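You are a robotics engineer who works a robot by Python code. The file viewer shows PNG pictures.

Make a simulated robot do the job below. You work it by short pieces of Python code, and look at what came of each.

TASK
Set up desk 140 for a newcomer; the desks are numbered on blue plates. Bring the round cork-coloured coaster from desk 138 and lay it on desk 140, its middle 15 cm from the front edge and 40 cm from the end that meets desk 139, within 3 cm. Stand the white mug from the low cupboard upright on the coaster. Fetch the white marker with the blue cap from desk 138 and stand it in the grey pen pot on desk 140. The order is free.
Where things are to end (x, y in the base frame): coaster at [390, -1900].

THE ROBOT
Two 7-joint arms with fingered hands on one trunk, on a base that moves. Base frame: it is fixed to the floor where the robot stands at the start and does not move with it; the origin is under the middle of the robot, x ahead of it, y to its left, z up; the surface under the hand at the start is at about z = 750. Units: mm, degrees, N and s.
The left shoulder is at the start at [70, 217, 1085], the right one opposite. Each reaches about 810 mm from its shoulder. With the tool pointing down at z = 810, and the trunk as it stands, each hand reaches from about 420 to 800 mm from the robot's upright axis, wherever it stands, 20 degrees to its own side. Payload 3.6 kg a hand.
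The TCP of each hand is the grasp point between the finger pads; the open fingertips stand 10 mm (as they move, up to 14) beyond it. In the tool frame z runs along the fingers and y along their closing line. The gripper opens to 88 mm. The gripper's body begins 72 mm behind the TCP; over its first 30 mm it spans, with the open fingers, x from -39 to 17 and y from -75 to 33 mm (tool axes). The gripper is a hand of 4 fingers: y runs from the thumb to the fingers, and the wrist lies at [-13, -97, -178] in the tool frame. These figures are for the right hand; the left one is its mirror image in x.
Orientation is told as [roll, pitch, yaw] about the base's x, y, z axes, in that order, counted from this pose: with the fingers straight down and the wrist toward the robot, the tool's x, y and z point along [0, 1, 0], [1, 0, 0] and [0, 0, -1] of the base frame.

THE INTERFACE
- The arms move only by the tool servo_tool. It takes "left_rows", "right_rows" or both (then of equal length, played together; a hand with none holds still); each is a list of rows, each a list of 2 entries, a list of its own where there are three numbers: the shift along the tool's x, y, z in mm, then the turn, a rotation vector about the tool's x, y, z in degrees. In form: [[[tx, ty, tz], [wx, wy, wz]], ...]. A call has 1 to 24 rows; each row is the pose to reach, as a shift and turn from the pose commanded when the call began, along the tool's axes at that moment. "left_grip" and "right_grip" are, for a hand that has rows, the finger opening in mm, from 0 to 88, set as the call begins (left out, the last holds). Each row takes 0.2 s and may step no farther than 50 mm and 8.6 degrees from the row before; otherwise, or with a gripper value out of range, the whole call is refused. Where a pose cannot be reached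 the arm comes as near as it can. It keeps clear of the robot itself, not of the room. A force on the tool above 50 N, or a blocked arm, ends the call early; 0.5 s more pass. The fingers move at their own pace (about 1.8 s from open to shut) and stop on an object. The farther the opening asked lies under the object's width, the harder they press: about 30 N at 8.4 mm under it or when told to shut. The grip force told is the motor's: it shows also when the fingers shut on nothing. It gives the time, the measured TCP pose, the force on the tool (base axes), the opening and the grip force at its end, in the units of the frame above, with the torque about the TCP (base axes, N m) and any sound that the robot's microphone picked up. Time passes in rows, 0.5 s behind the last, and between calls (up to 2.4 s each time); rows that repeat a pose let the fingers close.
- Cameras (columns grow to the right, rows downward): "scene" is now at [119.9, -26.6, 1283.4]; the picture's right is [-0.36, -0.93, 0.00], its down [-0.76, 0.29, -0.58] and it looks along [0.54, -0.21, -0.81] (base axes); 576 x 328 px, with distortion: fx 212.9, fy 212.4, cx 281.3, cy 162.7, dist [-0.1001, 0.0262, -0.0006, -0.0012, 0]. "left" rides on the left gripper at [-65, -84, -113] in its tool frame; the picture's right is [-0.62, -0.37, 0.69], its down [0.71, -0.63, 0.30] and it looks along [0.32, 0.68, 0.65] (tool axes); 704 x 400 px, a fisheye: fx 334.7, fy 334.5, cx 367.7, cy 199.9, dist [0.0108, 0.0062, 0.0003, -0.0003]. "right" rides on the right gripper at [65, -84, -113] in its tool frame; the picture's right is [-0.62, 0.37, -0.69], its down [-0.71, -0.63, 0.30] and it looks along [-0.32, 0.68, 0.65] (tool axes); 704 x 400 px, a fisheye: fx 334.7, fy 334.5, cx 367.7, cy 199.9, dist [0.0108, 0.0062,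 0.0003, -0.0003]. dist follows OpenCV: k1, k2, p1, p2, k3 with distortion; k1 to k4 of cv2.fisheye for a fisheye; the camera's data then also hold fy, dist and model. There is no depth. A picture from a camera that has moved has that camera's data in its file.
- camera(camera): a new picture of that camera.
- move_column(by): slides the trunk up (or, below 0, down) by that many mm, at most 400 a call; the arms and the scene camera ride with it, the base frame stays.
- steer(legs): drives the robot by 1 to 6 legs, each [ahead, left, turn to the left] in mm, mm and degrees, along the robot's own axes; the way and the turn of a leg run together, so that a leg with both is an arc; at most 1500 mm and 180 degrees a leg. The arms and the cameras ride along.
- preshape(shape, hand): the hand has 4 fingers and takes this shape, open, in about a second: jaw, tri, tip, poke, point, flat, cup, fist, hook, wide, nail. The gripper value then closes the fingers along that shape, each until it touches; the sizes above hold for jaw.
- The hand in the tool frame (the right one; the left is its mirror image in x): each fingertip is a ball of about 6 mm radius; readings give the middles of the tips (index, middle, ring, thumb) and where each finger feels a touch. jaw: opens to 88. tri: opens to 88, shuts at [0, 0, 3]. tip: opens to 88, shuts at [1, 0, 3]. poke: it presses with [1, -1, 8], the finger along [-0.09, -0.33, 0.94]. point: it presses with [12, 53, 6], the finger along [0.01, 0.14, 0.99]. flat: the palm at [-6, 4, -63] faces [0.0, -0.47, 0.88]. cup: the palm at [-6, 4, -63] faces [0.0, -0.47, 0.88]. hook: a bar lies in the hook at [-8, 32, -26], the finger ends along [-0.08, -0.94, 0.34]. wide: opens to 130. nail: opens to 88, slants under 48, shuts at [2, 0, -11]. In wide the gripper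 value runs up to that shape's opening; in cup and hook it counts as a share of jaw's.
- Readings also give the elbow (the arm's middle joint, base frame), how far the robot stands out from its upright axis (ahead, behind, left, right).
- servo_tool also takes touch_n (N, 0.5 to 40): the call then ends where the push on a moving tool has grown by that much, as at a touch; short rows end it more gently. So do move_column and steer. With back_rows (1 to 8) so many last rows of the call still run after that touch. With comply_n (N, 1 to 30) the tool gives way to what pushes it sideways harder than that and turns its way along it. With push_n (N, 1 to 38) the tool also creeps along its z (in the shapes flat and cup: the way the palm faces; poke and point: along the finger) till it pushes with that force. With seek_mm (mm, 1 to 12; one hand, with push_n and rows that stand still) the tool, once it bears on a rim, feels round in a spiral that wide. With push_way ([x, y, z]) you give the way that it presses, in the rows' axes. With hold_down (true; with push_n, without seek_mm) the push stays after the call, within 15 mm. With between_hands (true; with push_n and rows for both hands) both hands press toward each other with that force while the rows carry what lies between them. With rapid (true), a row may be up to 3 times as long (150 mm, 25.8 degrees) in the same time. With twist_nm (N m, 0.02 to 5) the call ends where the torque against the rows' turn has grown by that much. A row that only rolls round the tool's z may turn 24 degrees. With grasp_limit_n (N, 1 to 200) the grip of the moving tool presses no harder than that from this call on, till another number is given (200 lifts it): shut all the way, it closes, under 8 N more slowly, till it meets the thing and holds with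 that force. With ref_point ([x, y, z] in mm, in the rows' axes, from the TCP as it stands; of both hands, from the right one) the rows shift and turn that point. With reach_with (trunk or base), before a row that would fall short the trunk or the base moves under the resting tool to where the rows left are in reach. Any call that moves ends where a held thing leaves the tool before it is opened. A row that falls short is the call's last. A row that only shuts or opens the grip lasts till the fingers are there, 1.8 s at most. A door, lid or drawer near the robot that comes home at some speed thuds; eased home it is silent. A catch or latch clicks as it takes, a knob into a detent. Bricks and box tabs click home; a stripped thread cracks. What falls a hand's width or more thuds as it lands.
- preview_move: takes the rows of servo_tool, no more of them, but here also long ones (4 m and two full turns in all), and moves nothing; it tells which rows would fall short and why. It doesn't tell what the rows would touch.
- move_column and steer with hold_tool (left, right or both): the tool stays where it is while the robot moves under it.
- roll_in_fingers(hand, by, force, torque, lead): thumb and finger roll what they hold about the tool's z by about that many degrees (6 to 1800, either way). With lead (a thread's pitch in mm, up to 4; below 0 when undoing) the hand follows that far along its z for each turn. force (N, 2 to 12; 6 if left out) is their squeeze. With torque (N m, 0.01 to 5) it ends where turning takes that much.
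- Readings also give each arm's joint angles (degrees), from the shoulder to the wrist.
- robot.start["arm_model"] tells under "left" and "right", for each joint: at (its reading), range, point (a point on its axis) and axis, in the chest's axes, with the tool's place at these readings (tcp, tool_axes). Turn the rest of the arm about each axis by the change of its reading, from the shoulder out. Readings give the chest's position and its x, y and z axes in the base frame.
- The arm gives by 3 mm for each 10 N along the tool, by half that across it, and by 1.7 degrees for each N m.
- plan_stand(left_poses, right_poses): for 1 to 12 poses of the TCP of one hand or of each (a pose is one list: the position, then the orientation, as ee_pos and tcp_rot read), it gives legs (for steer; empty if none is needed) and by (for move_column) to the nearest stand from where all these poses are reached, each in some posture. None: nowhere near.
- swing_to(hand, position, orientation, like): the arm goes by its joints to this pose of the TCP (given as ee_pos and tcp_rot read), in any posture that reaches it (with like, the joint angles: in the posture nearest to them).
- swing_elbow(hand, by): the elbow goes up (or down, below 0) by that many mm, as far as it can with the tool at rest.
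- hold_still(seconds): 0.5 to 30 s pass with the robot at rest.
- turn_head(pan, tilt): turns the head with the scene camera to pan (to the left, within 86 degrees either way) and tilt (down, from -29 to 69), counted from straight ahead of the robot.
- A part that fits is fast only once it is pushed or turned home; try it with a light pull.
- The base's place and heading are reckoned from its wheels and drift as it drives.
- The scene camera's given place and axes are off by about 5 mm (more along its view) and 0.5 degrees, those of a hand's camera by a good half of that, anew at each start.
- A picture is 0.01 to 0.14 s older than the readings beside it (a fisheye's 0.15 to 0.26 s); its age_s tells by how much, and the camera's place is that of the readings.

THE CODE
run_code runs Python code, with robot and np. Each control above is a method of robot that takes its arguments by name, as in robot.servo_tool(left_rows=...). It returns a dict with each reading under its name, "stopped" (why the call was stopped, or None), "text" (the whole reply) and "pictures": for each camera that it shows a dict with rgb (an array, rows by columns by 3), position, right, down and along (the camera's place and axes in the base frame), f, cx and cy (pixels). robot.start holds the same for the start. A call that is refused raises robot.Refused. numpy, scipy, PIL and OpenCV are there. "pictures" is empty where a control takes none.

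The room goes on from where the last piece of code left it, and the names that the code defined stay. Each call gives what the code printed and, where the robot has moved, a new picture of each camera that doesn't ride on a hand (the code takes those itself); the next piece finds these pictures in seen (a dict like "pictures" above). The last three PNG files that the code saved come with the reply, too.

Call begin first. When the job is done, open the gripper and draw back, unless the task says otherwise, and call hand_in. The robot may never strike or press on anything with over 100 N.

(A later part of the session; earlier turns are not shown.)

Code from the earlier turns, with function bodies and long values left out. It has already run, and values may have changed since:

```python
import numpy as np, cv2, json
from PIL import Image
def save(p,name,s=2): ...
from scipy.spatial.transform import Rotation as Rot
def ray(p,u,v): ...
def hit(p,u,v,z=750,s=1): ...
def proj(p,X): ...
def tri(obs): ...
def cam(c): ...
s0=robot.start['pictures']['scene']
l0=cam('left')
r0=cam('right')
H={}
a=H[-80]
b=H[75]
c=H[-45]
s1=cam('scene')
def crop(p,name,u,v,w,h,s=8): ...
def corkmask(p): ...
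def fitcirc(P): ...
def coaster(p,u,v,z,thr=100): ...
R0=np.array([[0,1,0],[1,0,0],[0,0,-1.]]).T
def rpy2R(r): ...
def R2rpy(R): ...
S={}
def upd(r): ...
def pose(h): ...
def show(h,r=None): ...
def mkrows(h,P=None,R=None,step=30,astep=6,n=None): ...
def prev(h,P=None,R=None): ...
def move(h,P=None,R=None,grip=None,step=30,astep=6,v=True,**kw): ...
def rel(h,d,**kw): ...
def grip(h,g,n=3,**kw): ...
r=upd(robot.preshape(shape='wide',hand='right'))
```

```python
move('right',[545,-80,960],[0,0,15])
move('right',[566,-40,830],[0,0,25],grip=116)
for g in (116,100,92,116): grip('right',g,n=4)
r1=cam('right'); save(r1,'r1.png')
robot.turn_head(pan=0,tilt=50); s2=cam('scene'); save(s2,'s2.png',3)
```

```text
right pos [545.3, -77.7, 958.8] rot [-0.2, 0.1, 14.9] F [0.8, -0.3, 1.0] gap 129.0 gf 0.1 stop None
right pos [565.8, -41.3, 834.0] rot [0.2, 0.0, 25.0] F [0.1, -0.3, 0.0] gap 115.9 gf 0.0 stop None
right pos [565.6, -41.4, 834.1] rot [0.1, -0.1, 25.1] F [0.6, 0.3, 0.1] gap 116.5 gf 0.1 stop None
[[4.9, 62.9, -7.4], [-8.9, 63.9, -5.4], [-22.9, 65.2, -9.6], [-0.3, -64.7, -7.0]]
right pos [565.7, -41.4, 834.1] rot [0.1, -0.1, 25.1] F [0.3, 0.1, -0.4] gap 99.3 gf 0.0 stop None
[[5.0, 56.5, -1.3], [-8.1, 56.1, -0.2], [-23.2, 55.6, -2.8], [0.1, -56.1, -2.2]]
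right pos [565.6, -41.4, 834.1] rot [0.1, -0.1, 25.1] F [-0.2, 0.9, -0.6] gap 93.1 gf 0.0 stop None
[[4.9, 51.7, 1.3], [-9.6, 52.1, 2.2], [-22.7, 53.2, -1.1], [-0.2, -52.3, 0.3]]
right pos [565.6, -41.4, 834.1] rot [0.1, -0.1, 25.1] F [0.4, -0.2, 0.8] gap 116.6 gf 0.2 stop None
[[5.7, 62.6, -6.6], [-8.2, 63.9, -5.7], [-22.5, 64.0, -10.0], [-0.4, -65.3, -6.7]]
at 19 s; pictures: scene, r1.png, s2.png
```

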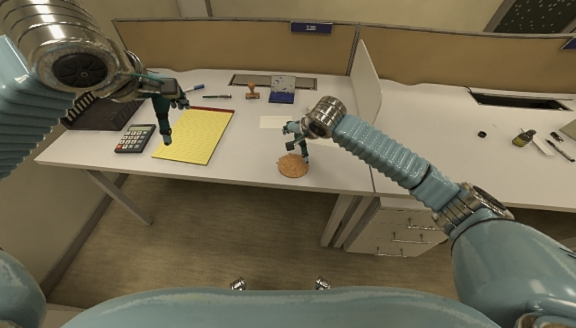

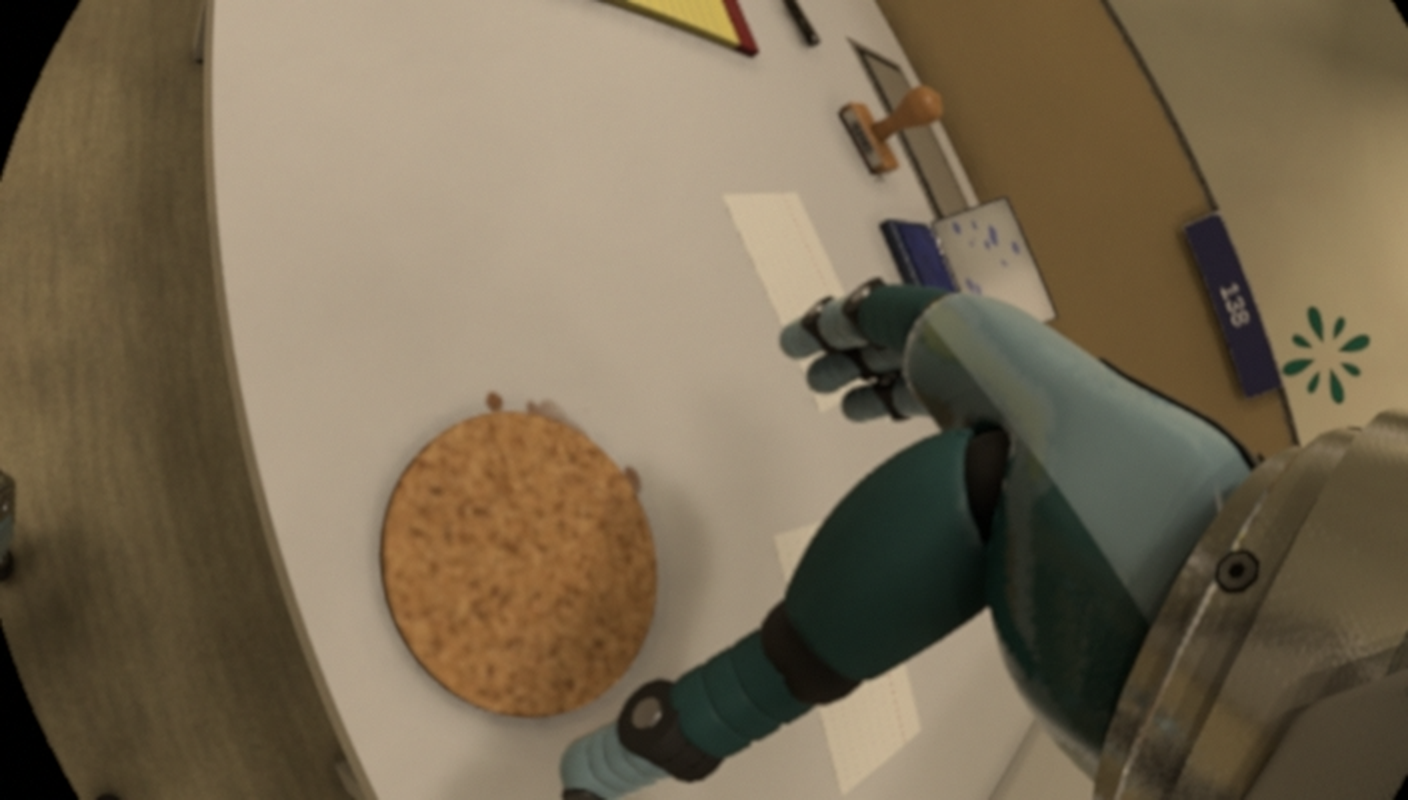

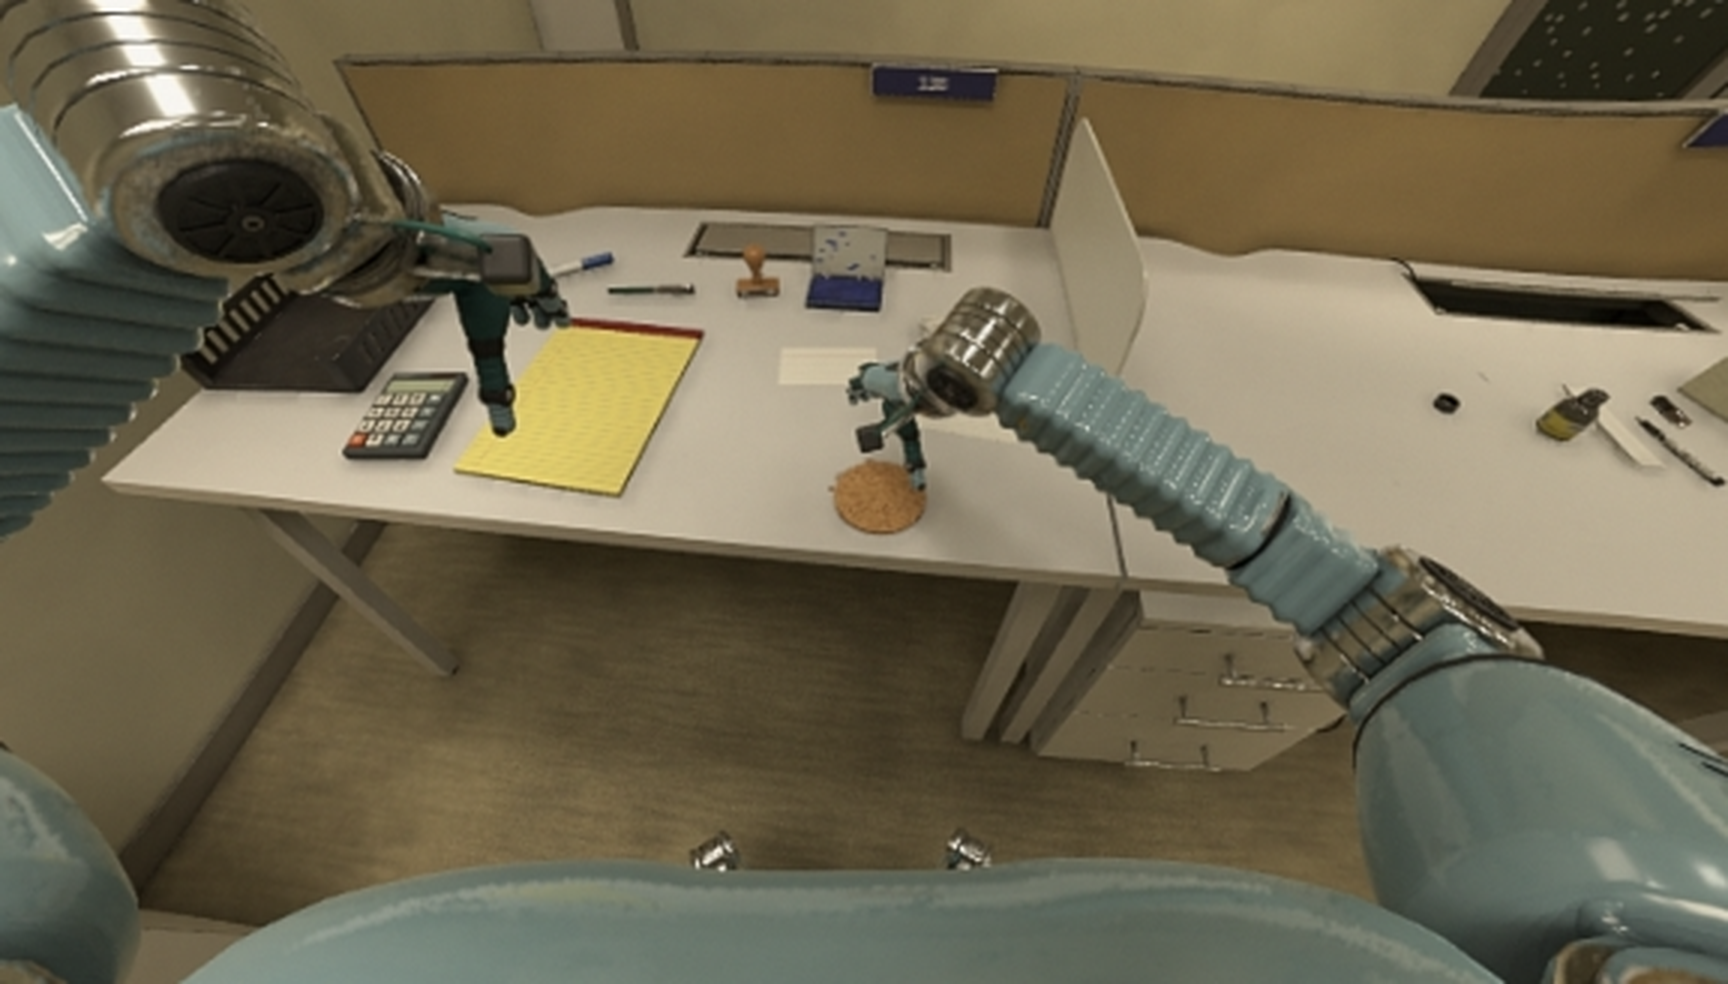

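```python
for z in (750,753,756,760): print(z,coaster(r1,260,281,z,120),coaster(r0,101,139,z),coaster(l0,597,100,z))
def tipsW(h):
    p,R=pose(h); return p+np.array(S[h+'_fingertips'])@R.T
def overlay(p,name,pts,s=2,box=None):
    im=cv2.resize(p['rgb'],None,fx=s,fy=s,interpolation=cv2.INTER_CUBIC)
    for (u,v) in proj(p,pts): cv2.circle(im,(int(round((u+.5)*s-.5)),int(round((v+.5)*s-.5))),2,(255,0,0),-1)
    if box: im=im[box[1]*s:box[3]*s,box[0]*s:box[2]*s]
    Image.fromarray(im).save(name)
def circ(c,r,z,n=36): return np.array([[c[0]+r*np.cos(t),c[1]+r*np.sin(t),z] for t in np.linspace(0,2*np.pi,n,endpoint=False)])
c,rad=coaster(r1,260,281,754,120)
overlay(r1,'o.png',np.r_[tipsW('right'),circ(c,rad,754)],4,(170,120,500,400))
print(tri([(r1,494,401,2),(r0,172,203,2),(l0,1134,248,2)]))
```

```text
750 (array([562.8, -40. ]), np.float64(50.33471764011629)) (array([563.3, -42.1]), np.float64(50.449374615884466)) (array([567.2, -39.5]), np.float64(50.678641764314825))
753 (array([561.3, -39.7]), np.float64(49.56033736872898)) (array([562.2, -43.2]), np.float64(50.04513283210662)) (array([565.5, -38.3]), np.float64(50.307278976590275))
756 (array([559.7, -39.4]), np.float64(48.785957097348884)) (array([561.2, -44.3]), np.float64(49.64089104832099)) (array([563.9, -37. ]), np.float64(49.935916188875886))
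760 (array([557.6, -39. ]), np.float64(47.753450068831334)) (array([559.7, -45.8]), np.float64(49.10190200328348)) (array([561.8, -35.4]), np.float64(49.440765805252916))
(array([579.5,  13.4, 742.8]), [np.float64(1.5), np.float64(1.8), np.float64(2.9)])
at 19 s; pictures: o.png
```

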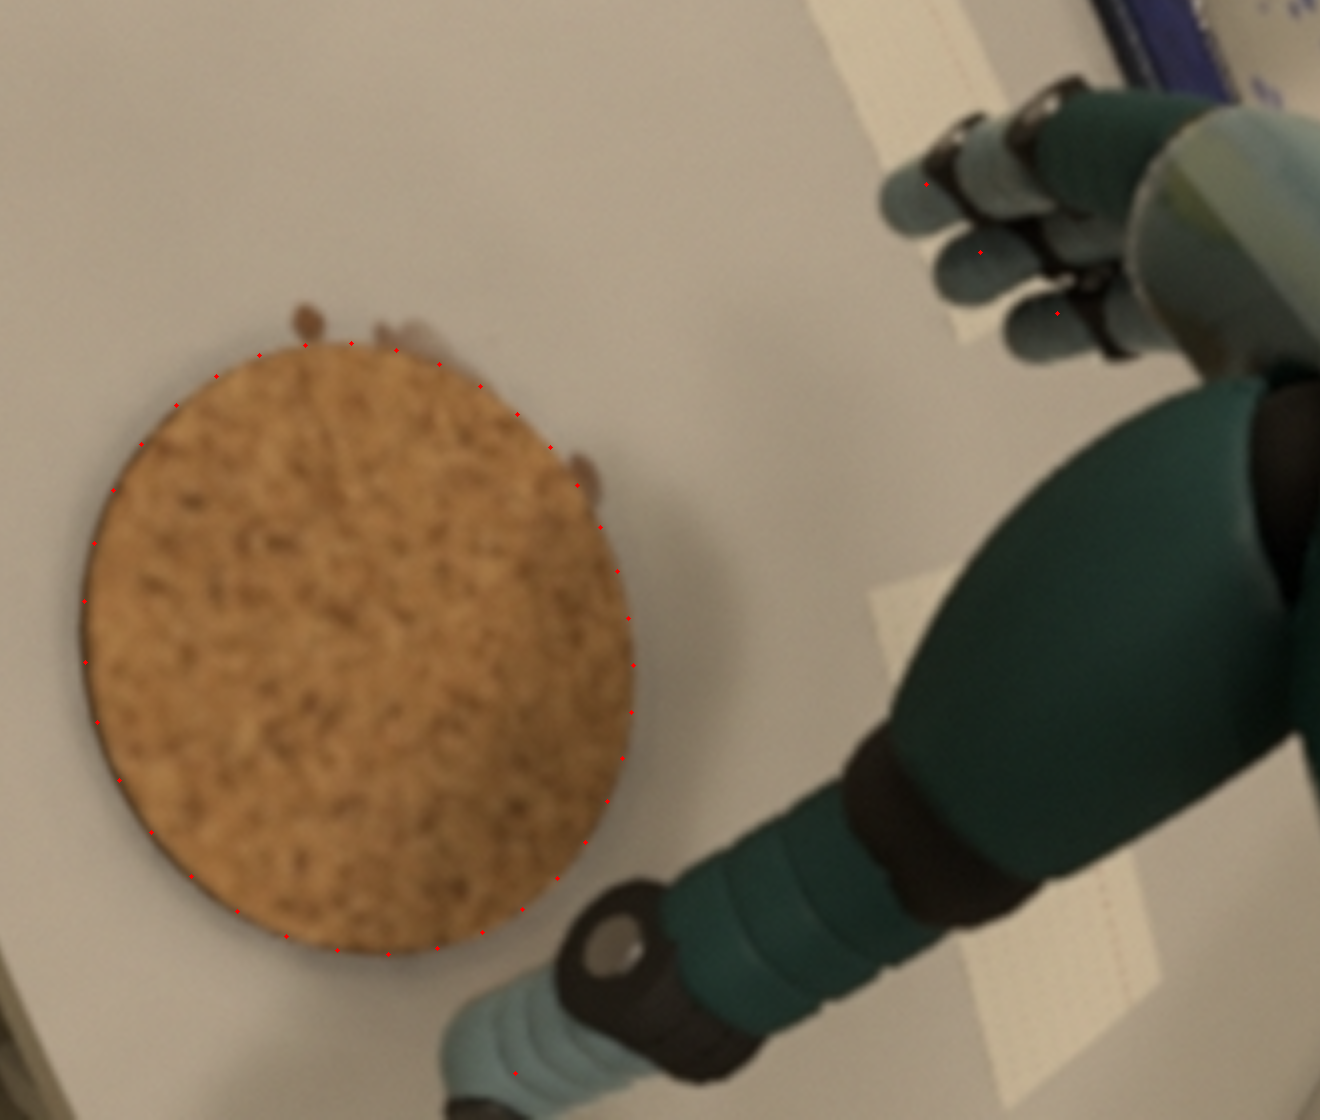

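```python
move('right',[563.5,-38.5,770],[0,0,25],grip=116,step=15)
upd(robot.hold_still(seconds=0.5)); show('right')
r2=cam('right'); c,rad=coaster(r2,330,270,753,120); print(c,rad)
overlay(r2,'o.png',np.r_[tipsW('right'),circ(c,rad,753)],4,(200,120,520,400))
l2=cam('left'); crop(l2,'c1.png',520,30,160,140,7)
```

```text
right pos [562.8, -39.3, 766.5] rot [0.1, -0.1, 25.1] F [0.3, 0.1, 0.3] gap 116.6 gf 0.1 stop None
right pos [562.7, -39.2, 766.8] rot [0.1, -0.1, 25.1] F [0.3, -1.3, 0.8] gap 116.6 gf 0.0 stop None
[11584.5  9059.8] 14784.004749394066
at 21 s; pictures: scene, o.png, c1.png
```

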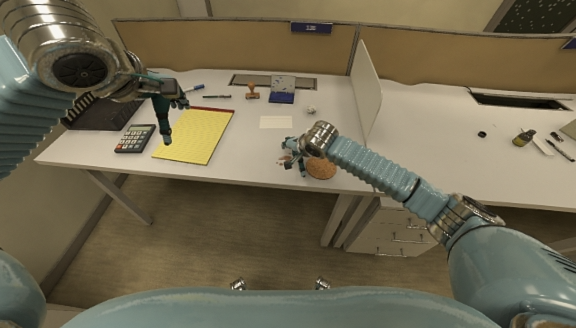

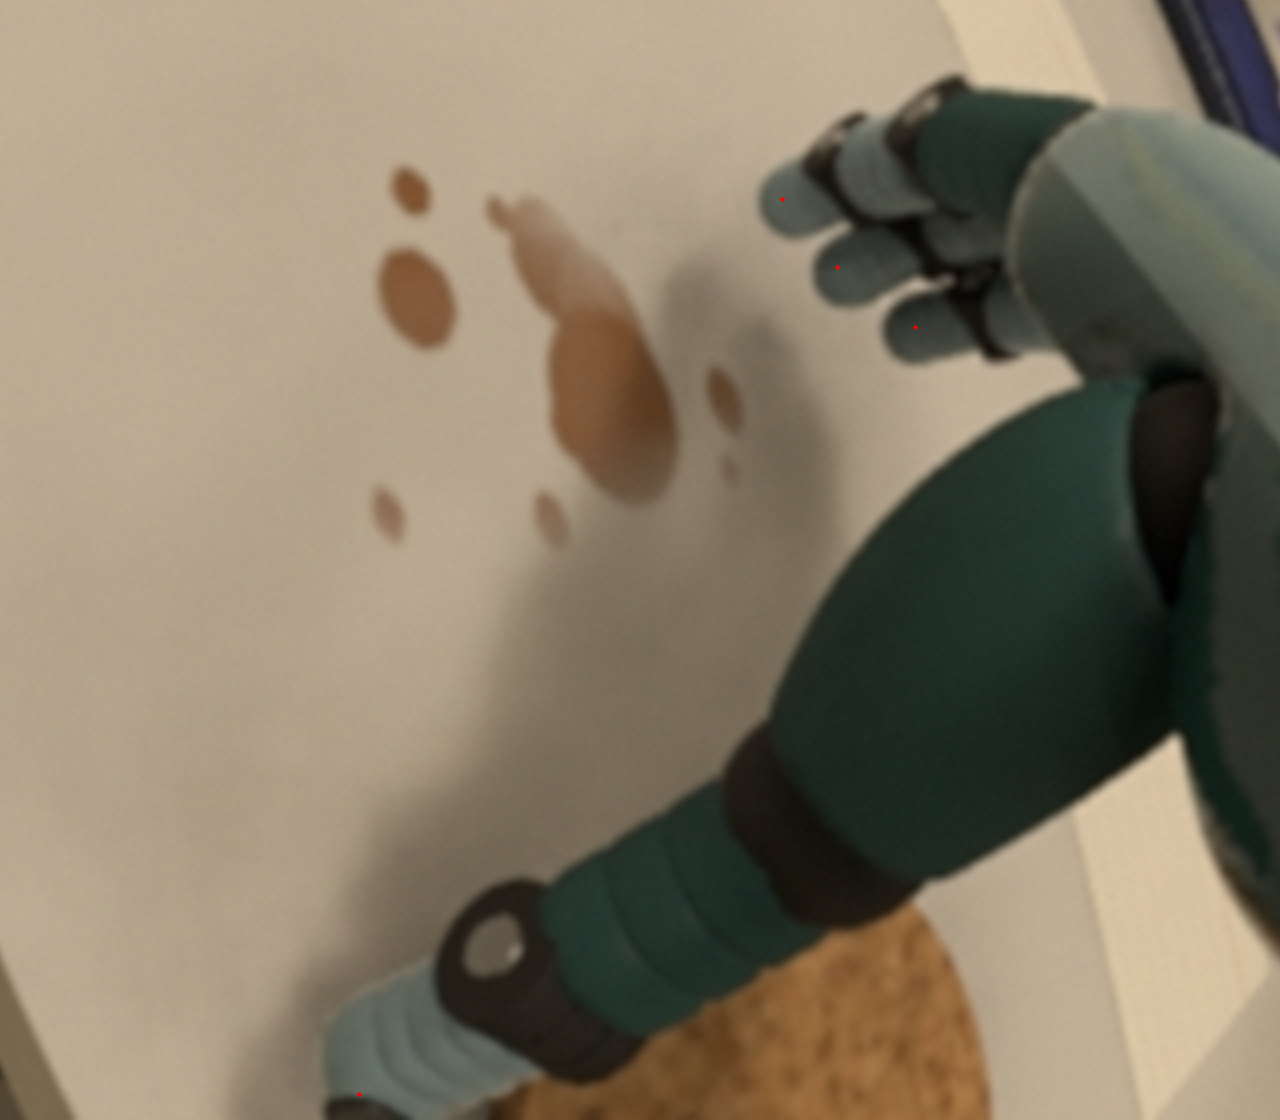

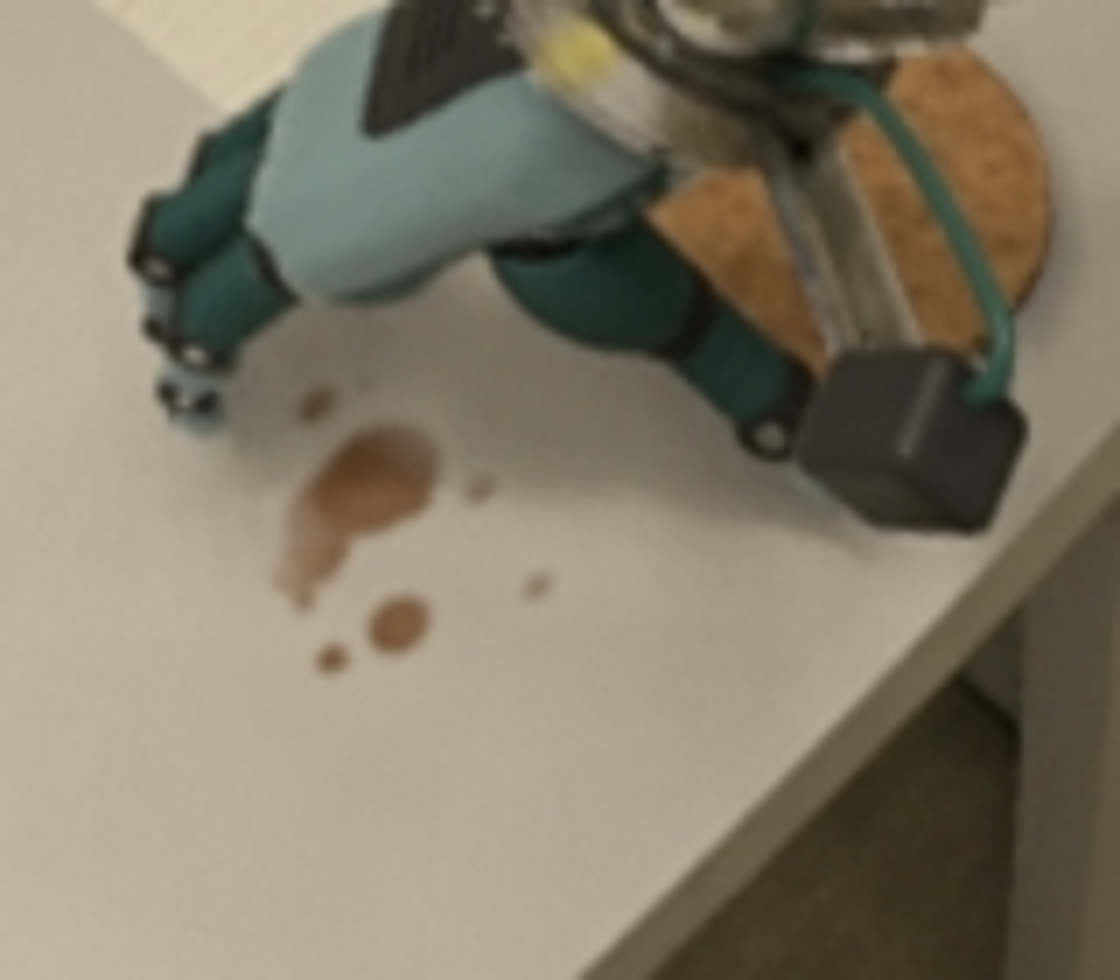

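```python
print(S['right_fingertips'],S['right_joint angles'],S['trunk travel left (down, up)'],S['robot x, y, heading'])
rel('right',[0,0,70],step=15)
upd(robot.hold_still(seconds=1))
r3=cam('right'); save(r3,'r1.png'); l3=cam('left'); save(l3,'l1.png'); s3=cam('scene'); save(s3,'s1.png',3)
```

```text
[[5.7, 62.6, -6.6], [-8.2, 63.9, -5.7], [-22.5, 64.0, -10.0], [-0.4, -65.3, -6.7]] [50.3, 31.3, -64.0, 94.4, -141.9, 62.4, -147.1] [-575.0, 365.0] [1.9, -1.1, 0.0]
right pos [561.7, -38.7, 837.9] rot [0.1, -0.1, 25.1] F [0.5, 0.9, 0.1] gap 116.6 gf 0.0 stop None
at 24 s; pictures: scene, r1.png, l1.png, s1.png
```

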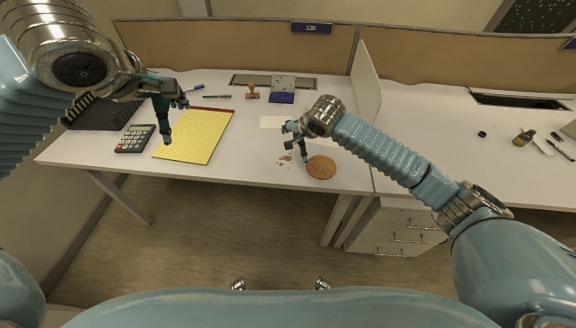

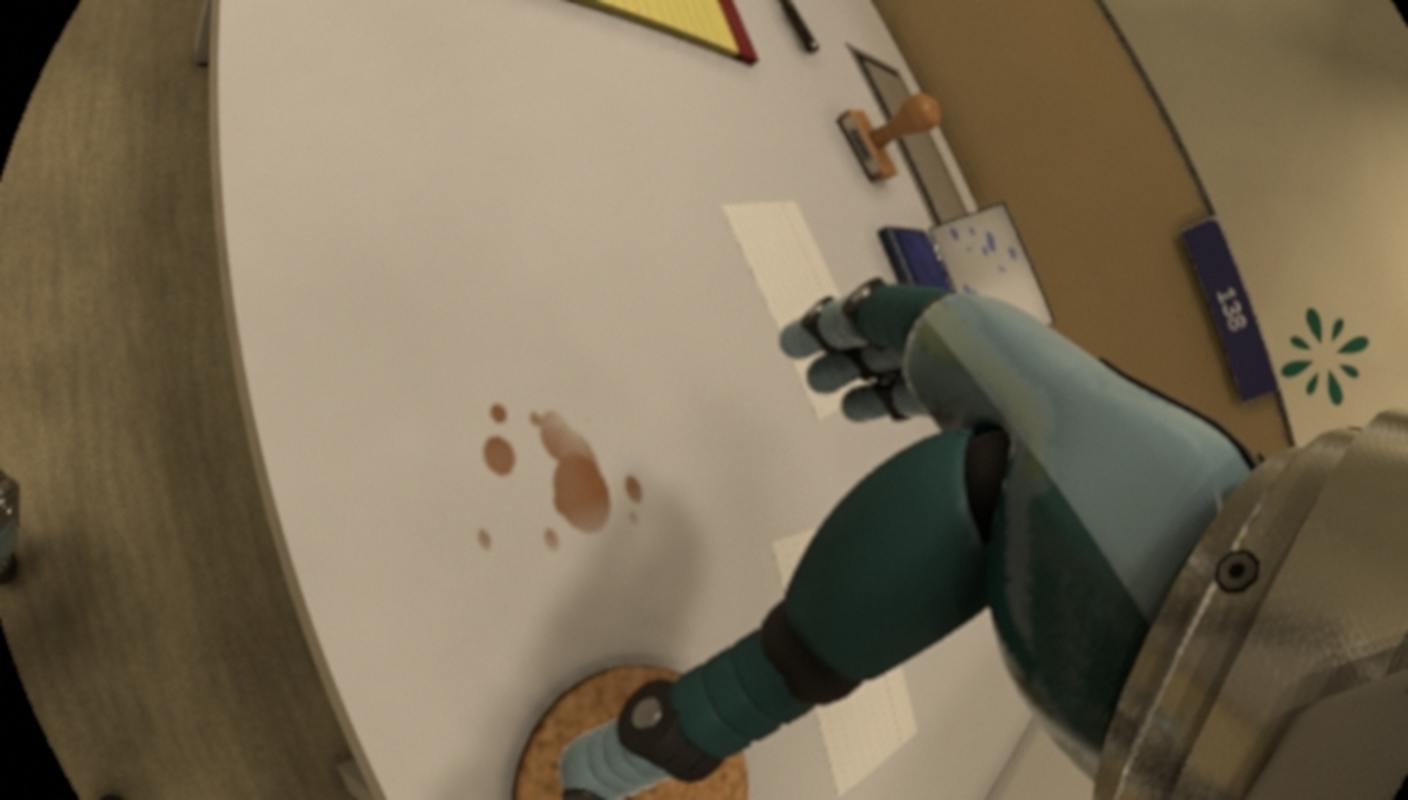

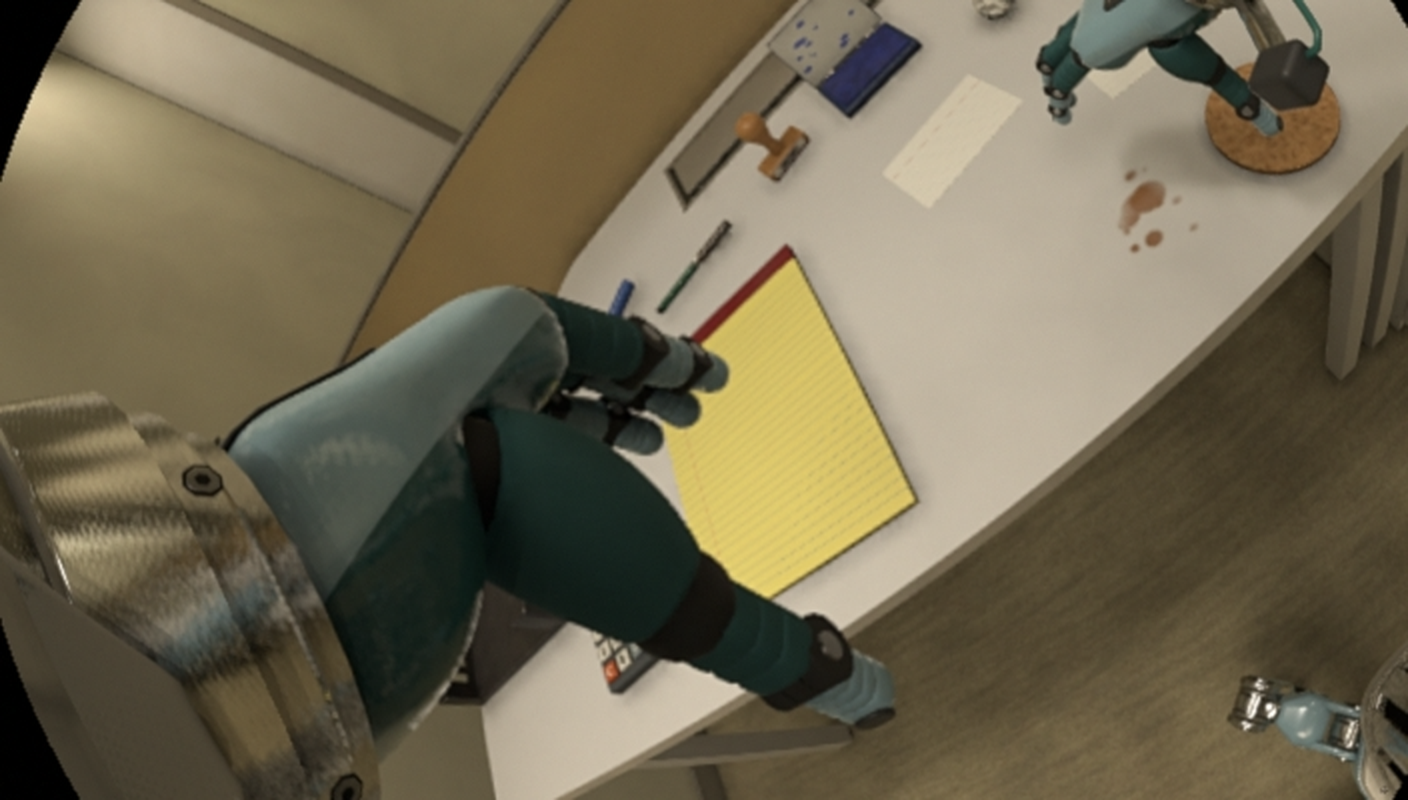

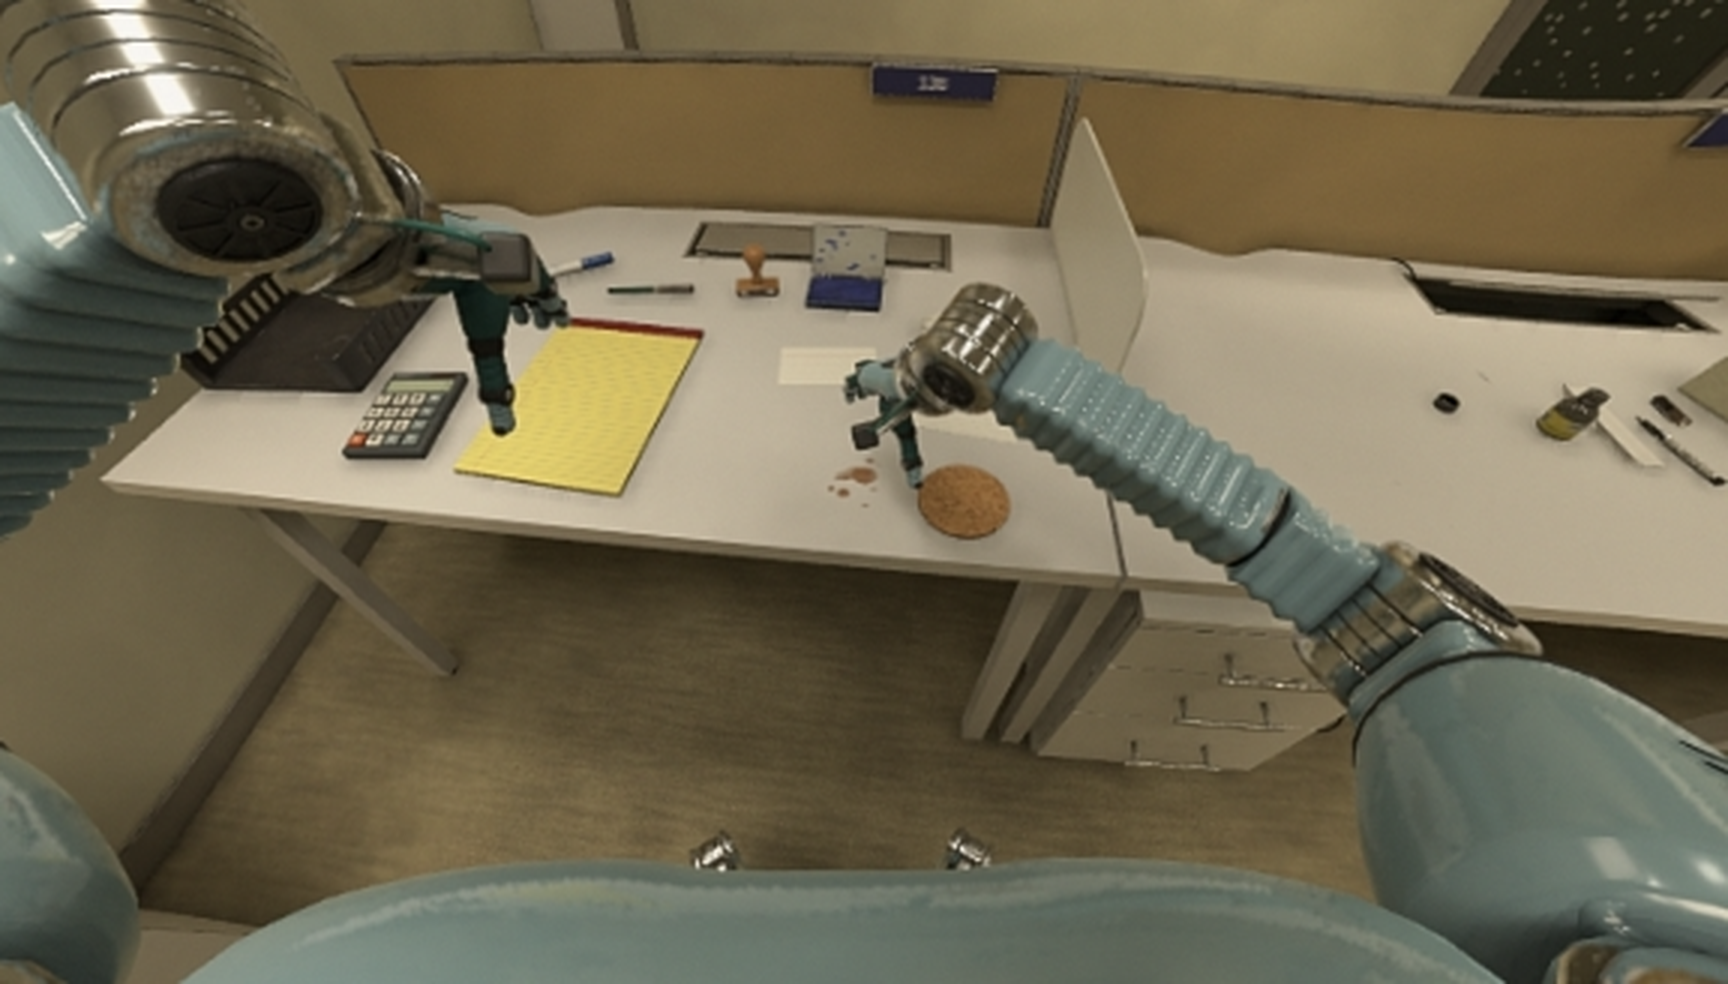

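```python
c,rad=coaster(s3,321,167,753); print(c,rad, coaster(s2,290,168,753))
move('right',[c[0]-7,c[1],830],[0,0,25],step=15)
r3=cam('right'); c,rad=coaster(r3,260,281,753,120); print(c,rad)
move('right',[c[0]+1,c[1]+1,772],[0,0,25],step=10)
r3=cam('right'); save(r3,'r1.png'); l3=cam('left'); crop(l3,'c1.png',544,0,160,140,7)
print(tipsW('right'))
```

```text
[ 564.2 -129. ] 50.5319731450719 (array([570.6, -36.9]), np.float64(49.89450891087716))
right pos [558.9, -127.5, 830.6] rot [-0.3, 0.1, 25.0] F [0.4, -0.1, -1.0] gap 116.6 gf 0.2 stop None
[ 555.8 -130.4] 49.45150921786407
right pos [554.5, -129.0, 771.7] rot [0.3, -0.1, 25.0] F [-0.5, 0.8, -0.1] gap 116.6 gf 0.0 stop None
[[ 608.8  -97.4  778.4]
 [ 615.9 -109.5  777.5]
 [ 622.  -122.4  781.7]
 [ 495.5 -157.   778.3]]
at 27 s; pictures: scene, r1.png, c1.png
```

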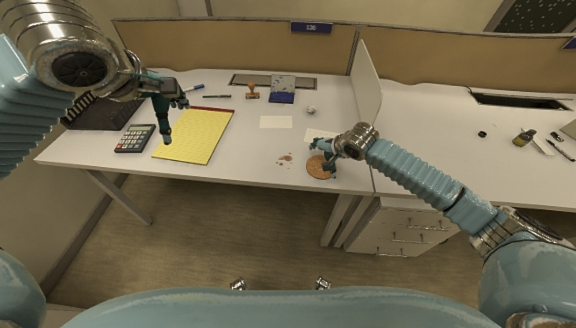

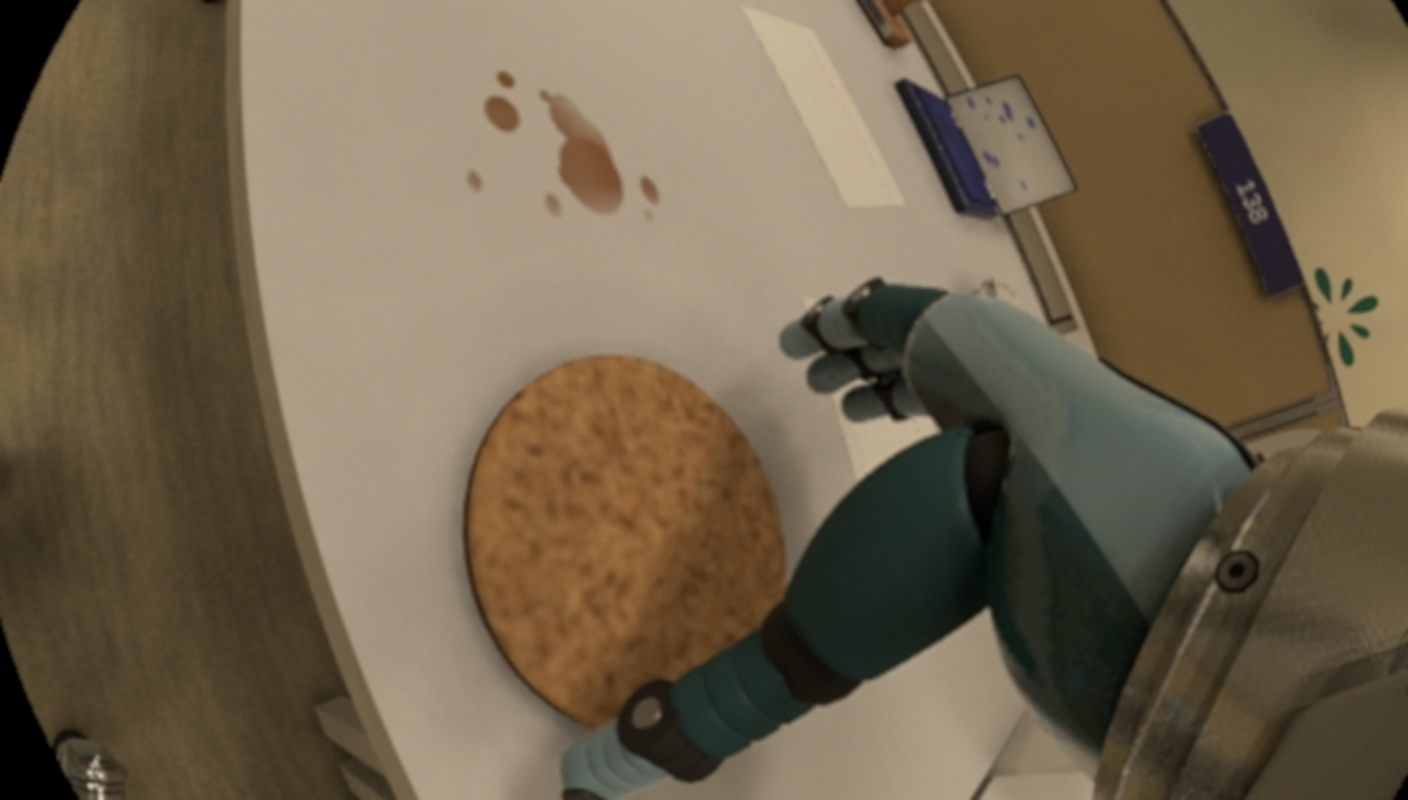

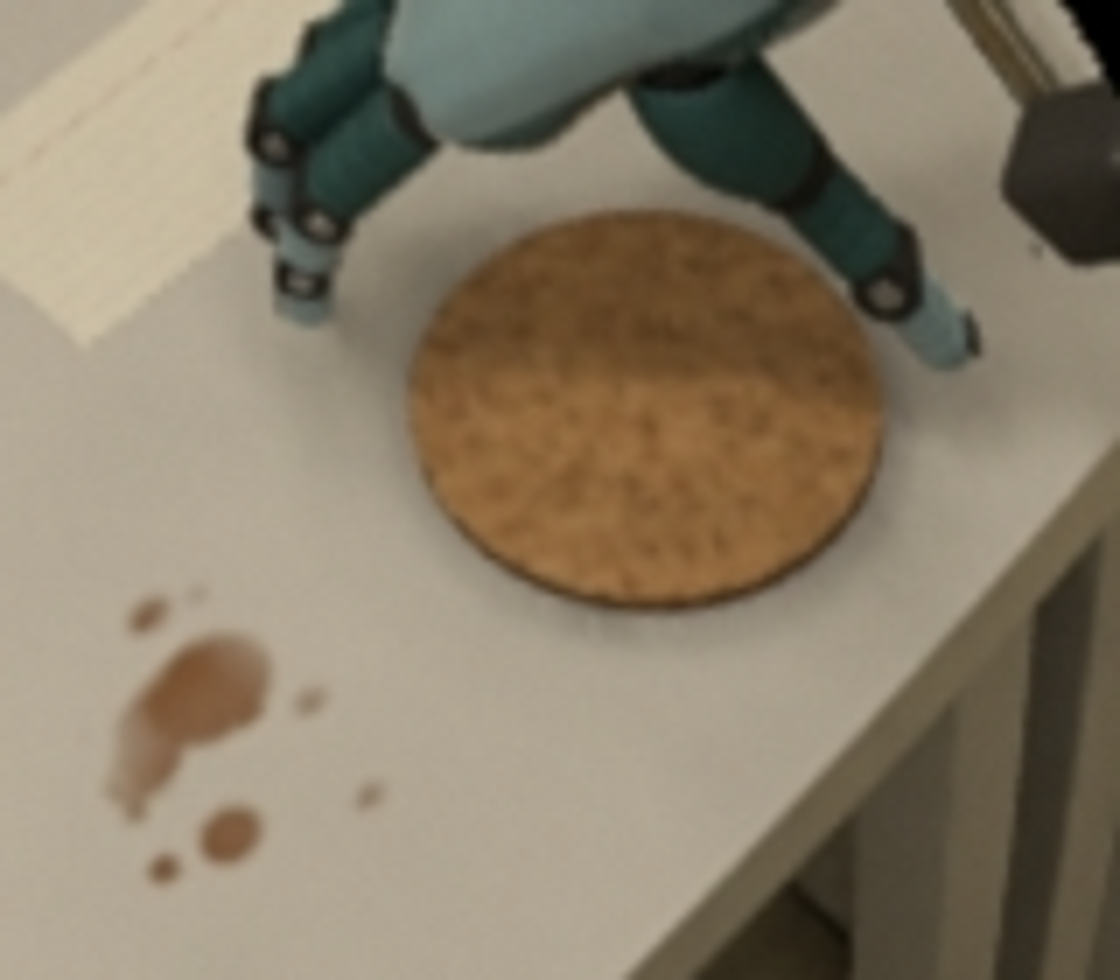

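```python
pts=[(510,400),(570,361),(620,355),(700,392),(760,478),(785,570),(470,520),(487,620),(550,703)]
print(fitcirc(np.array([hit(r3,u,v,753,2) for u,v in pts])), coaster(l3,636,57,753))
r=move('right',[557,-129.5,742],[0,0,25],step=2,touch_n=3)
print(r['text'])
r3=cam('right'); save(r3,'r1.png'); l3=cam('left'); crop(l3,'c1.png',544,0,160,140,7)
```

```text
(array([ 551.7, -130.1]), np.float64(47.952695962302755)) (array([ 559.6, -129. ]), np.float64(50.40513084291769))
right pos [558.1, -131.6, 750.4] rot [0.0, -0.2, 24.9] F [-0.1, -0.1, 2.1] gap 116.6 gf 0.1 stop stopped in row 14 (right hand): the force on the tool changed by as much as was asked; the commanded pose now lies on the row's line, as far along as the tool got
time: 30.3
left_ee_pos: [428.3, 193.3, 1045.4]
left_tcp_rot: [0.0, 0.0, -0.1]
left_force: [-0.1, -0.4, -0.2]
left_torque: [0.05, -0.04, -0.03]
left_finger_gap: 87.5
left_gripper_force: 0.0
left_shape: jaw
left_fingertips: [[-5.1, 49.5, 1.9], [9.7, 50.2, 3.0], [23.1, 50.0, -0.1], [0.2, -50.7, 1.3]]
left_joint angles: [68.8, 62.5, -38.5, 132.7, 70.4, -103.0, 56.6]
left_elbow: [212.0, 453.6, 1051.1]
right_ee_pos: [558.1, -131.6, 750.4]
right_tcp_rot: [0.0, -0.2, 24.9]
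right_force: [-0.1, -0.1, 2.1]
right_torque: [0.01, -0.09, 0.02]
right_finger_gap: 116.6
right_gripper_force: 0.1
right_shape: wide
right_fingertips: [[5.7, 62.6, -6.6], [-9.6, 64.4, -3.7], [-22.5, 64.0, -10.0], [0.3, -64.4, -7.6]]
right_touch: [-, [-8.7, 67.7, 0.4], -, -]
right_joint angles: [44.7, 44.9, -59.8, 98.8, -135.6, 55.4, -154.8]
right_elbow: [232.7, -393.5, 942.7]
right joints allow a turn about the tool's z of: [170.0, -10.0]
trunk travel left (down, up): [-575.0, 365.0]
robot x, y, heading: [1.9, -1.1, 0.0]
stands out: [636.0, 316.0, 530.0, 472.0]
chest position: [-1.2, 0.0, 1085.7]
chest axes: [[1.0, 0.0, 0.0003], [0.0, 1.0, 0.0], [-0.0003, 0.0, 1.0]]
head pan, tilt: [-0.1, 50.0]
stopped in row 14 (right hand): the force on the tool changed by as much as was asked; the commanded pose now lies on the row's line, as far along as the tool got
at 30 s; pictures: scene, r1.png, c1.png
```

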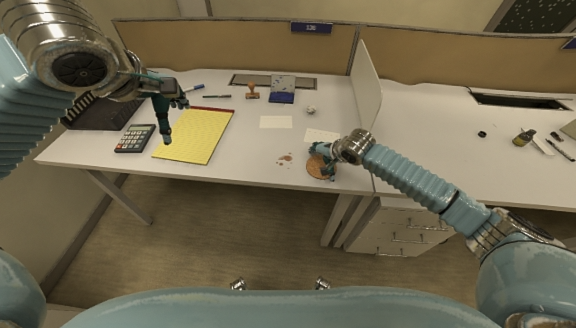

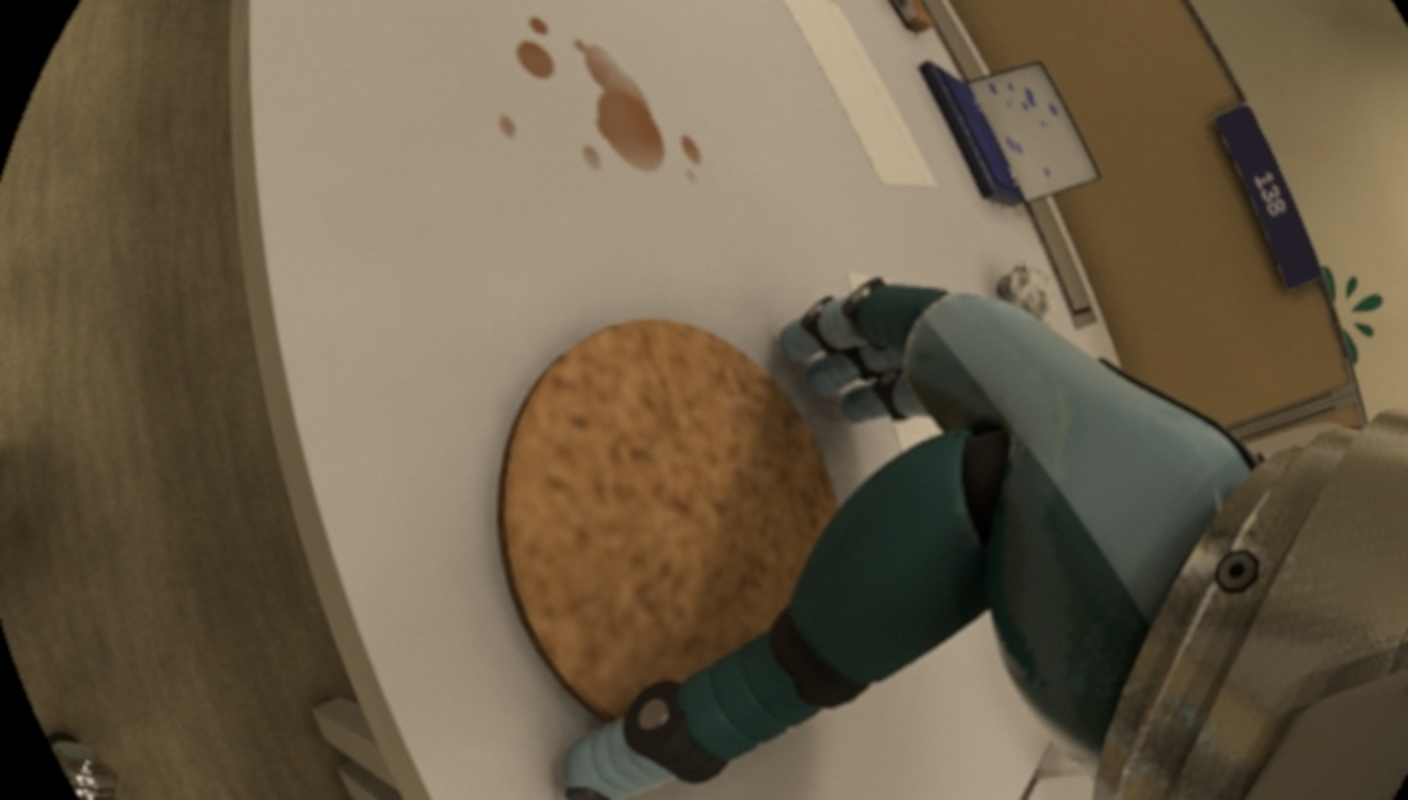

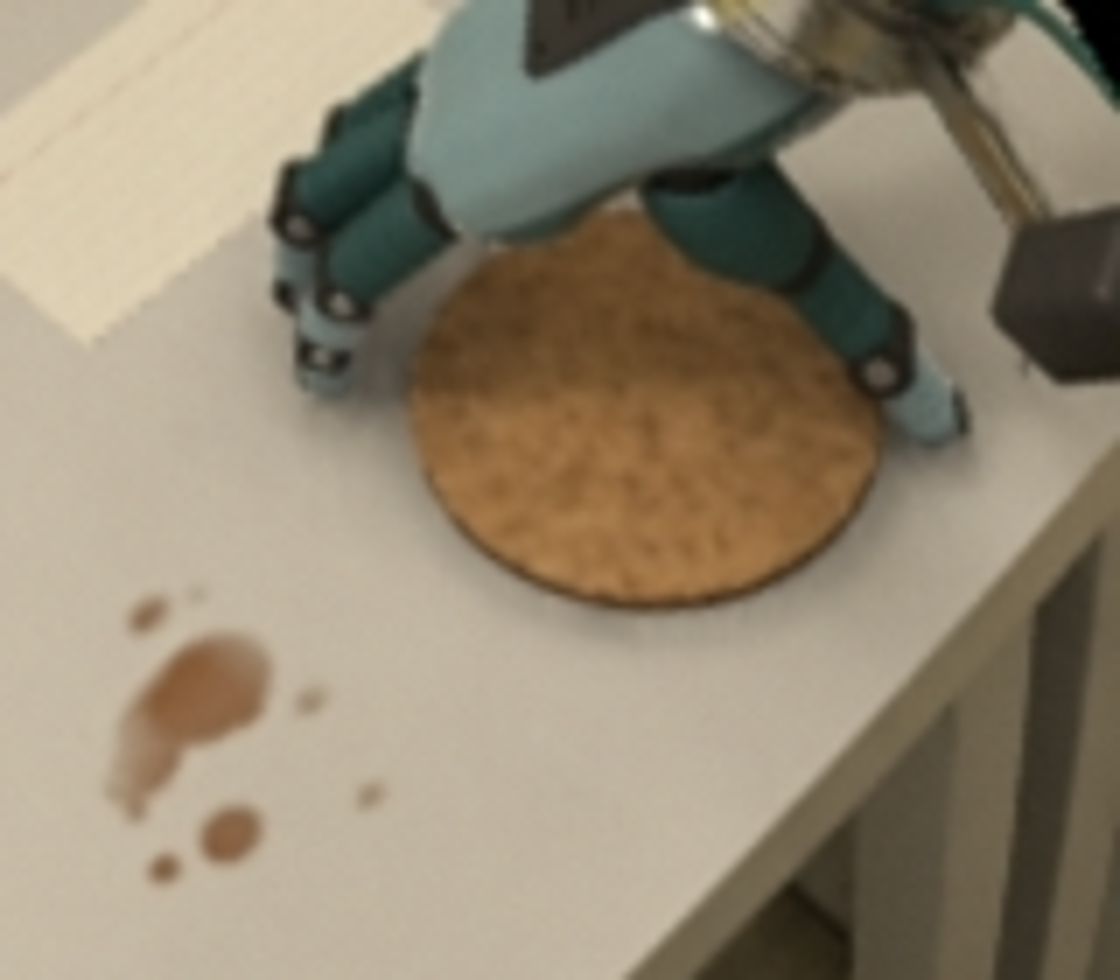

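```python
p,R=pose('right')
move('right',p+R@np.array([4,0,-3.5]),[0,0,25],step=2)
r=grip('right',104,n=4); print(S.get('right_touch'))
r=grip('right',80,n=8,grasp_limit_n=6,push_n=3); print(S.get('right_touch'))
r3=cam('right'); save(r3,'r1.png'); l3=cam('left'); crop(l3,'c1.png',544,0,160,140,7)
```

```text
right pos [556.5, -127.6, 752.9] rot [-0.1, 0.0, 24.9] F [0.2, -0.5, 0.5] gap 116.3 gf 0.1 stop None
right pos [555.4, -127.1, 754.0] rot [-0.2, -0.5, 25.0] F [-1.8, -0.4, 3.3] gap 105.7 gf 0.1 stop None
[[5.2, 57.4, -3.5], [-8.7, 57.6, -0.9], [-22.7, 58.4, -4.9], [-0.3, -59.1, -2.7]]
[None, [-8.6, 61.0, 5.4], None, None]
right pos [557.2, -127.5, 759.6] rot [0.0, -0.2, 25.0] F [0.4, -0.2, 5.1] gap 91.1 gf 4.7 stop None
[[5.2, 50.1, 2.1], [-8.6, 52.3, 1.8], [-23.2, 46.9, -0.2], [-0.5, -53.3, -1.3]]
[[5.3, 47.4, 4.4], [-8.3, 47.6, 5.1], None, [0.7, -49.8, 2.9]]
at 35 s; pictures: scene, r1.png, c1.png
```

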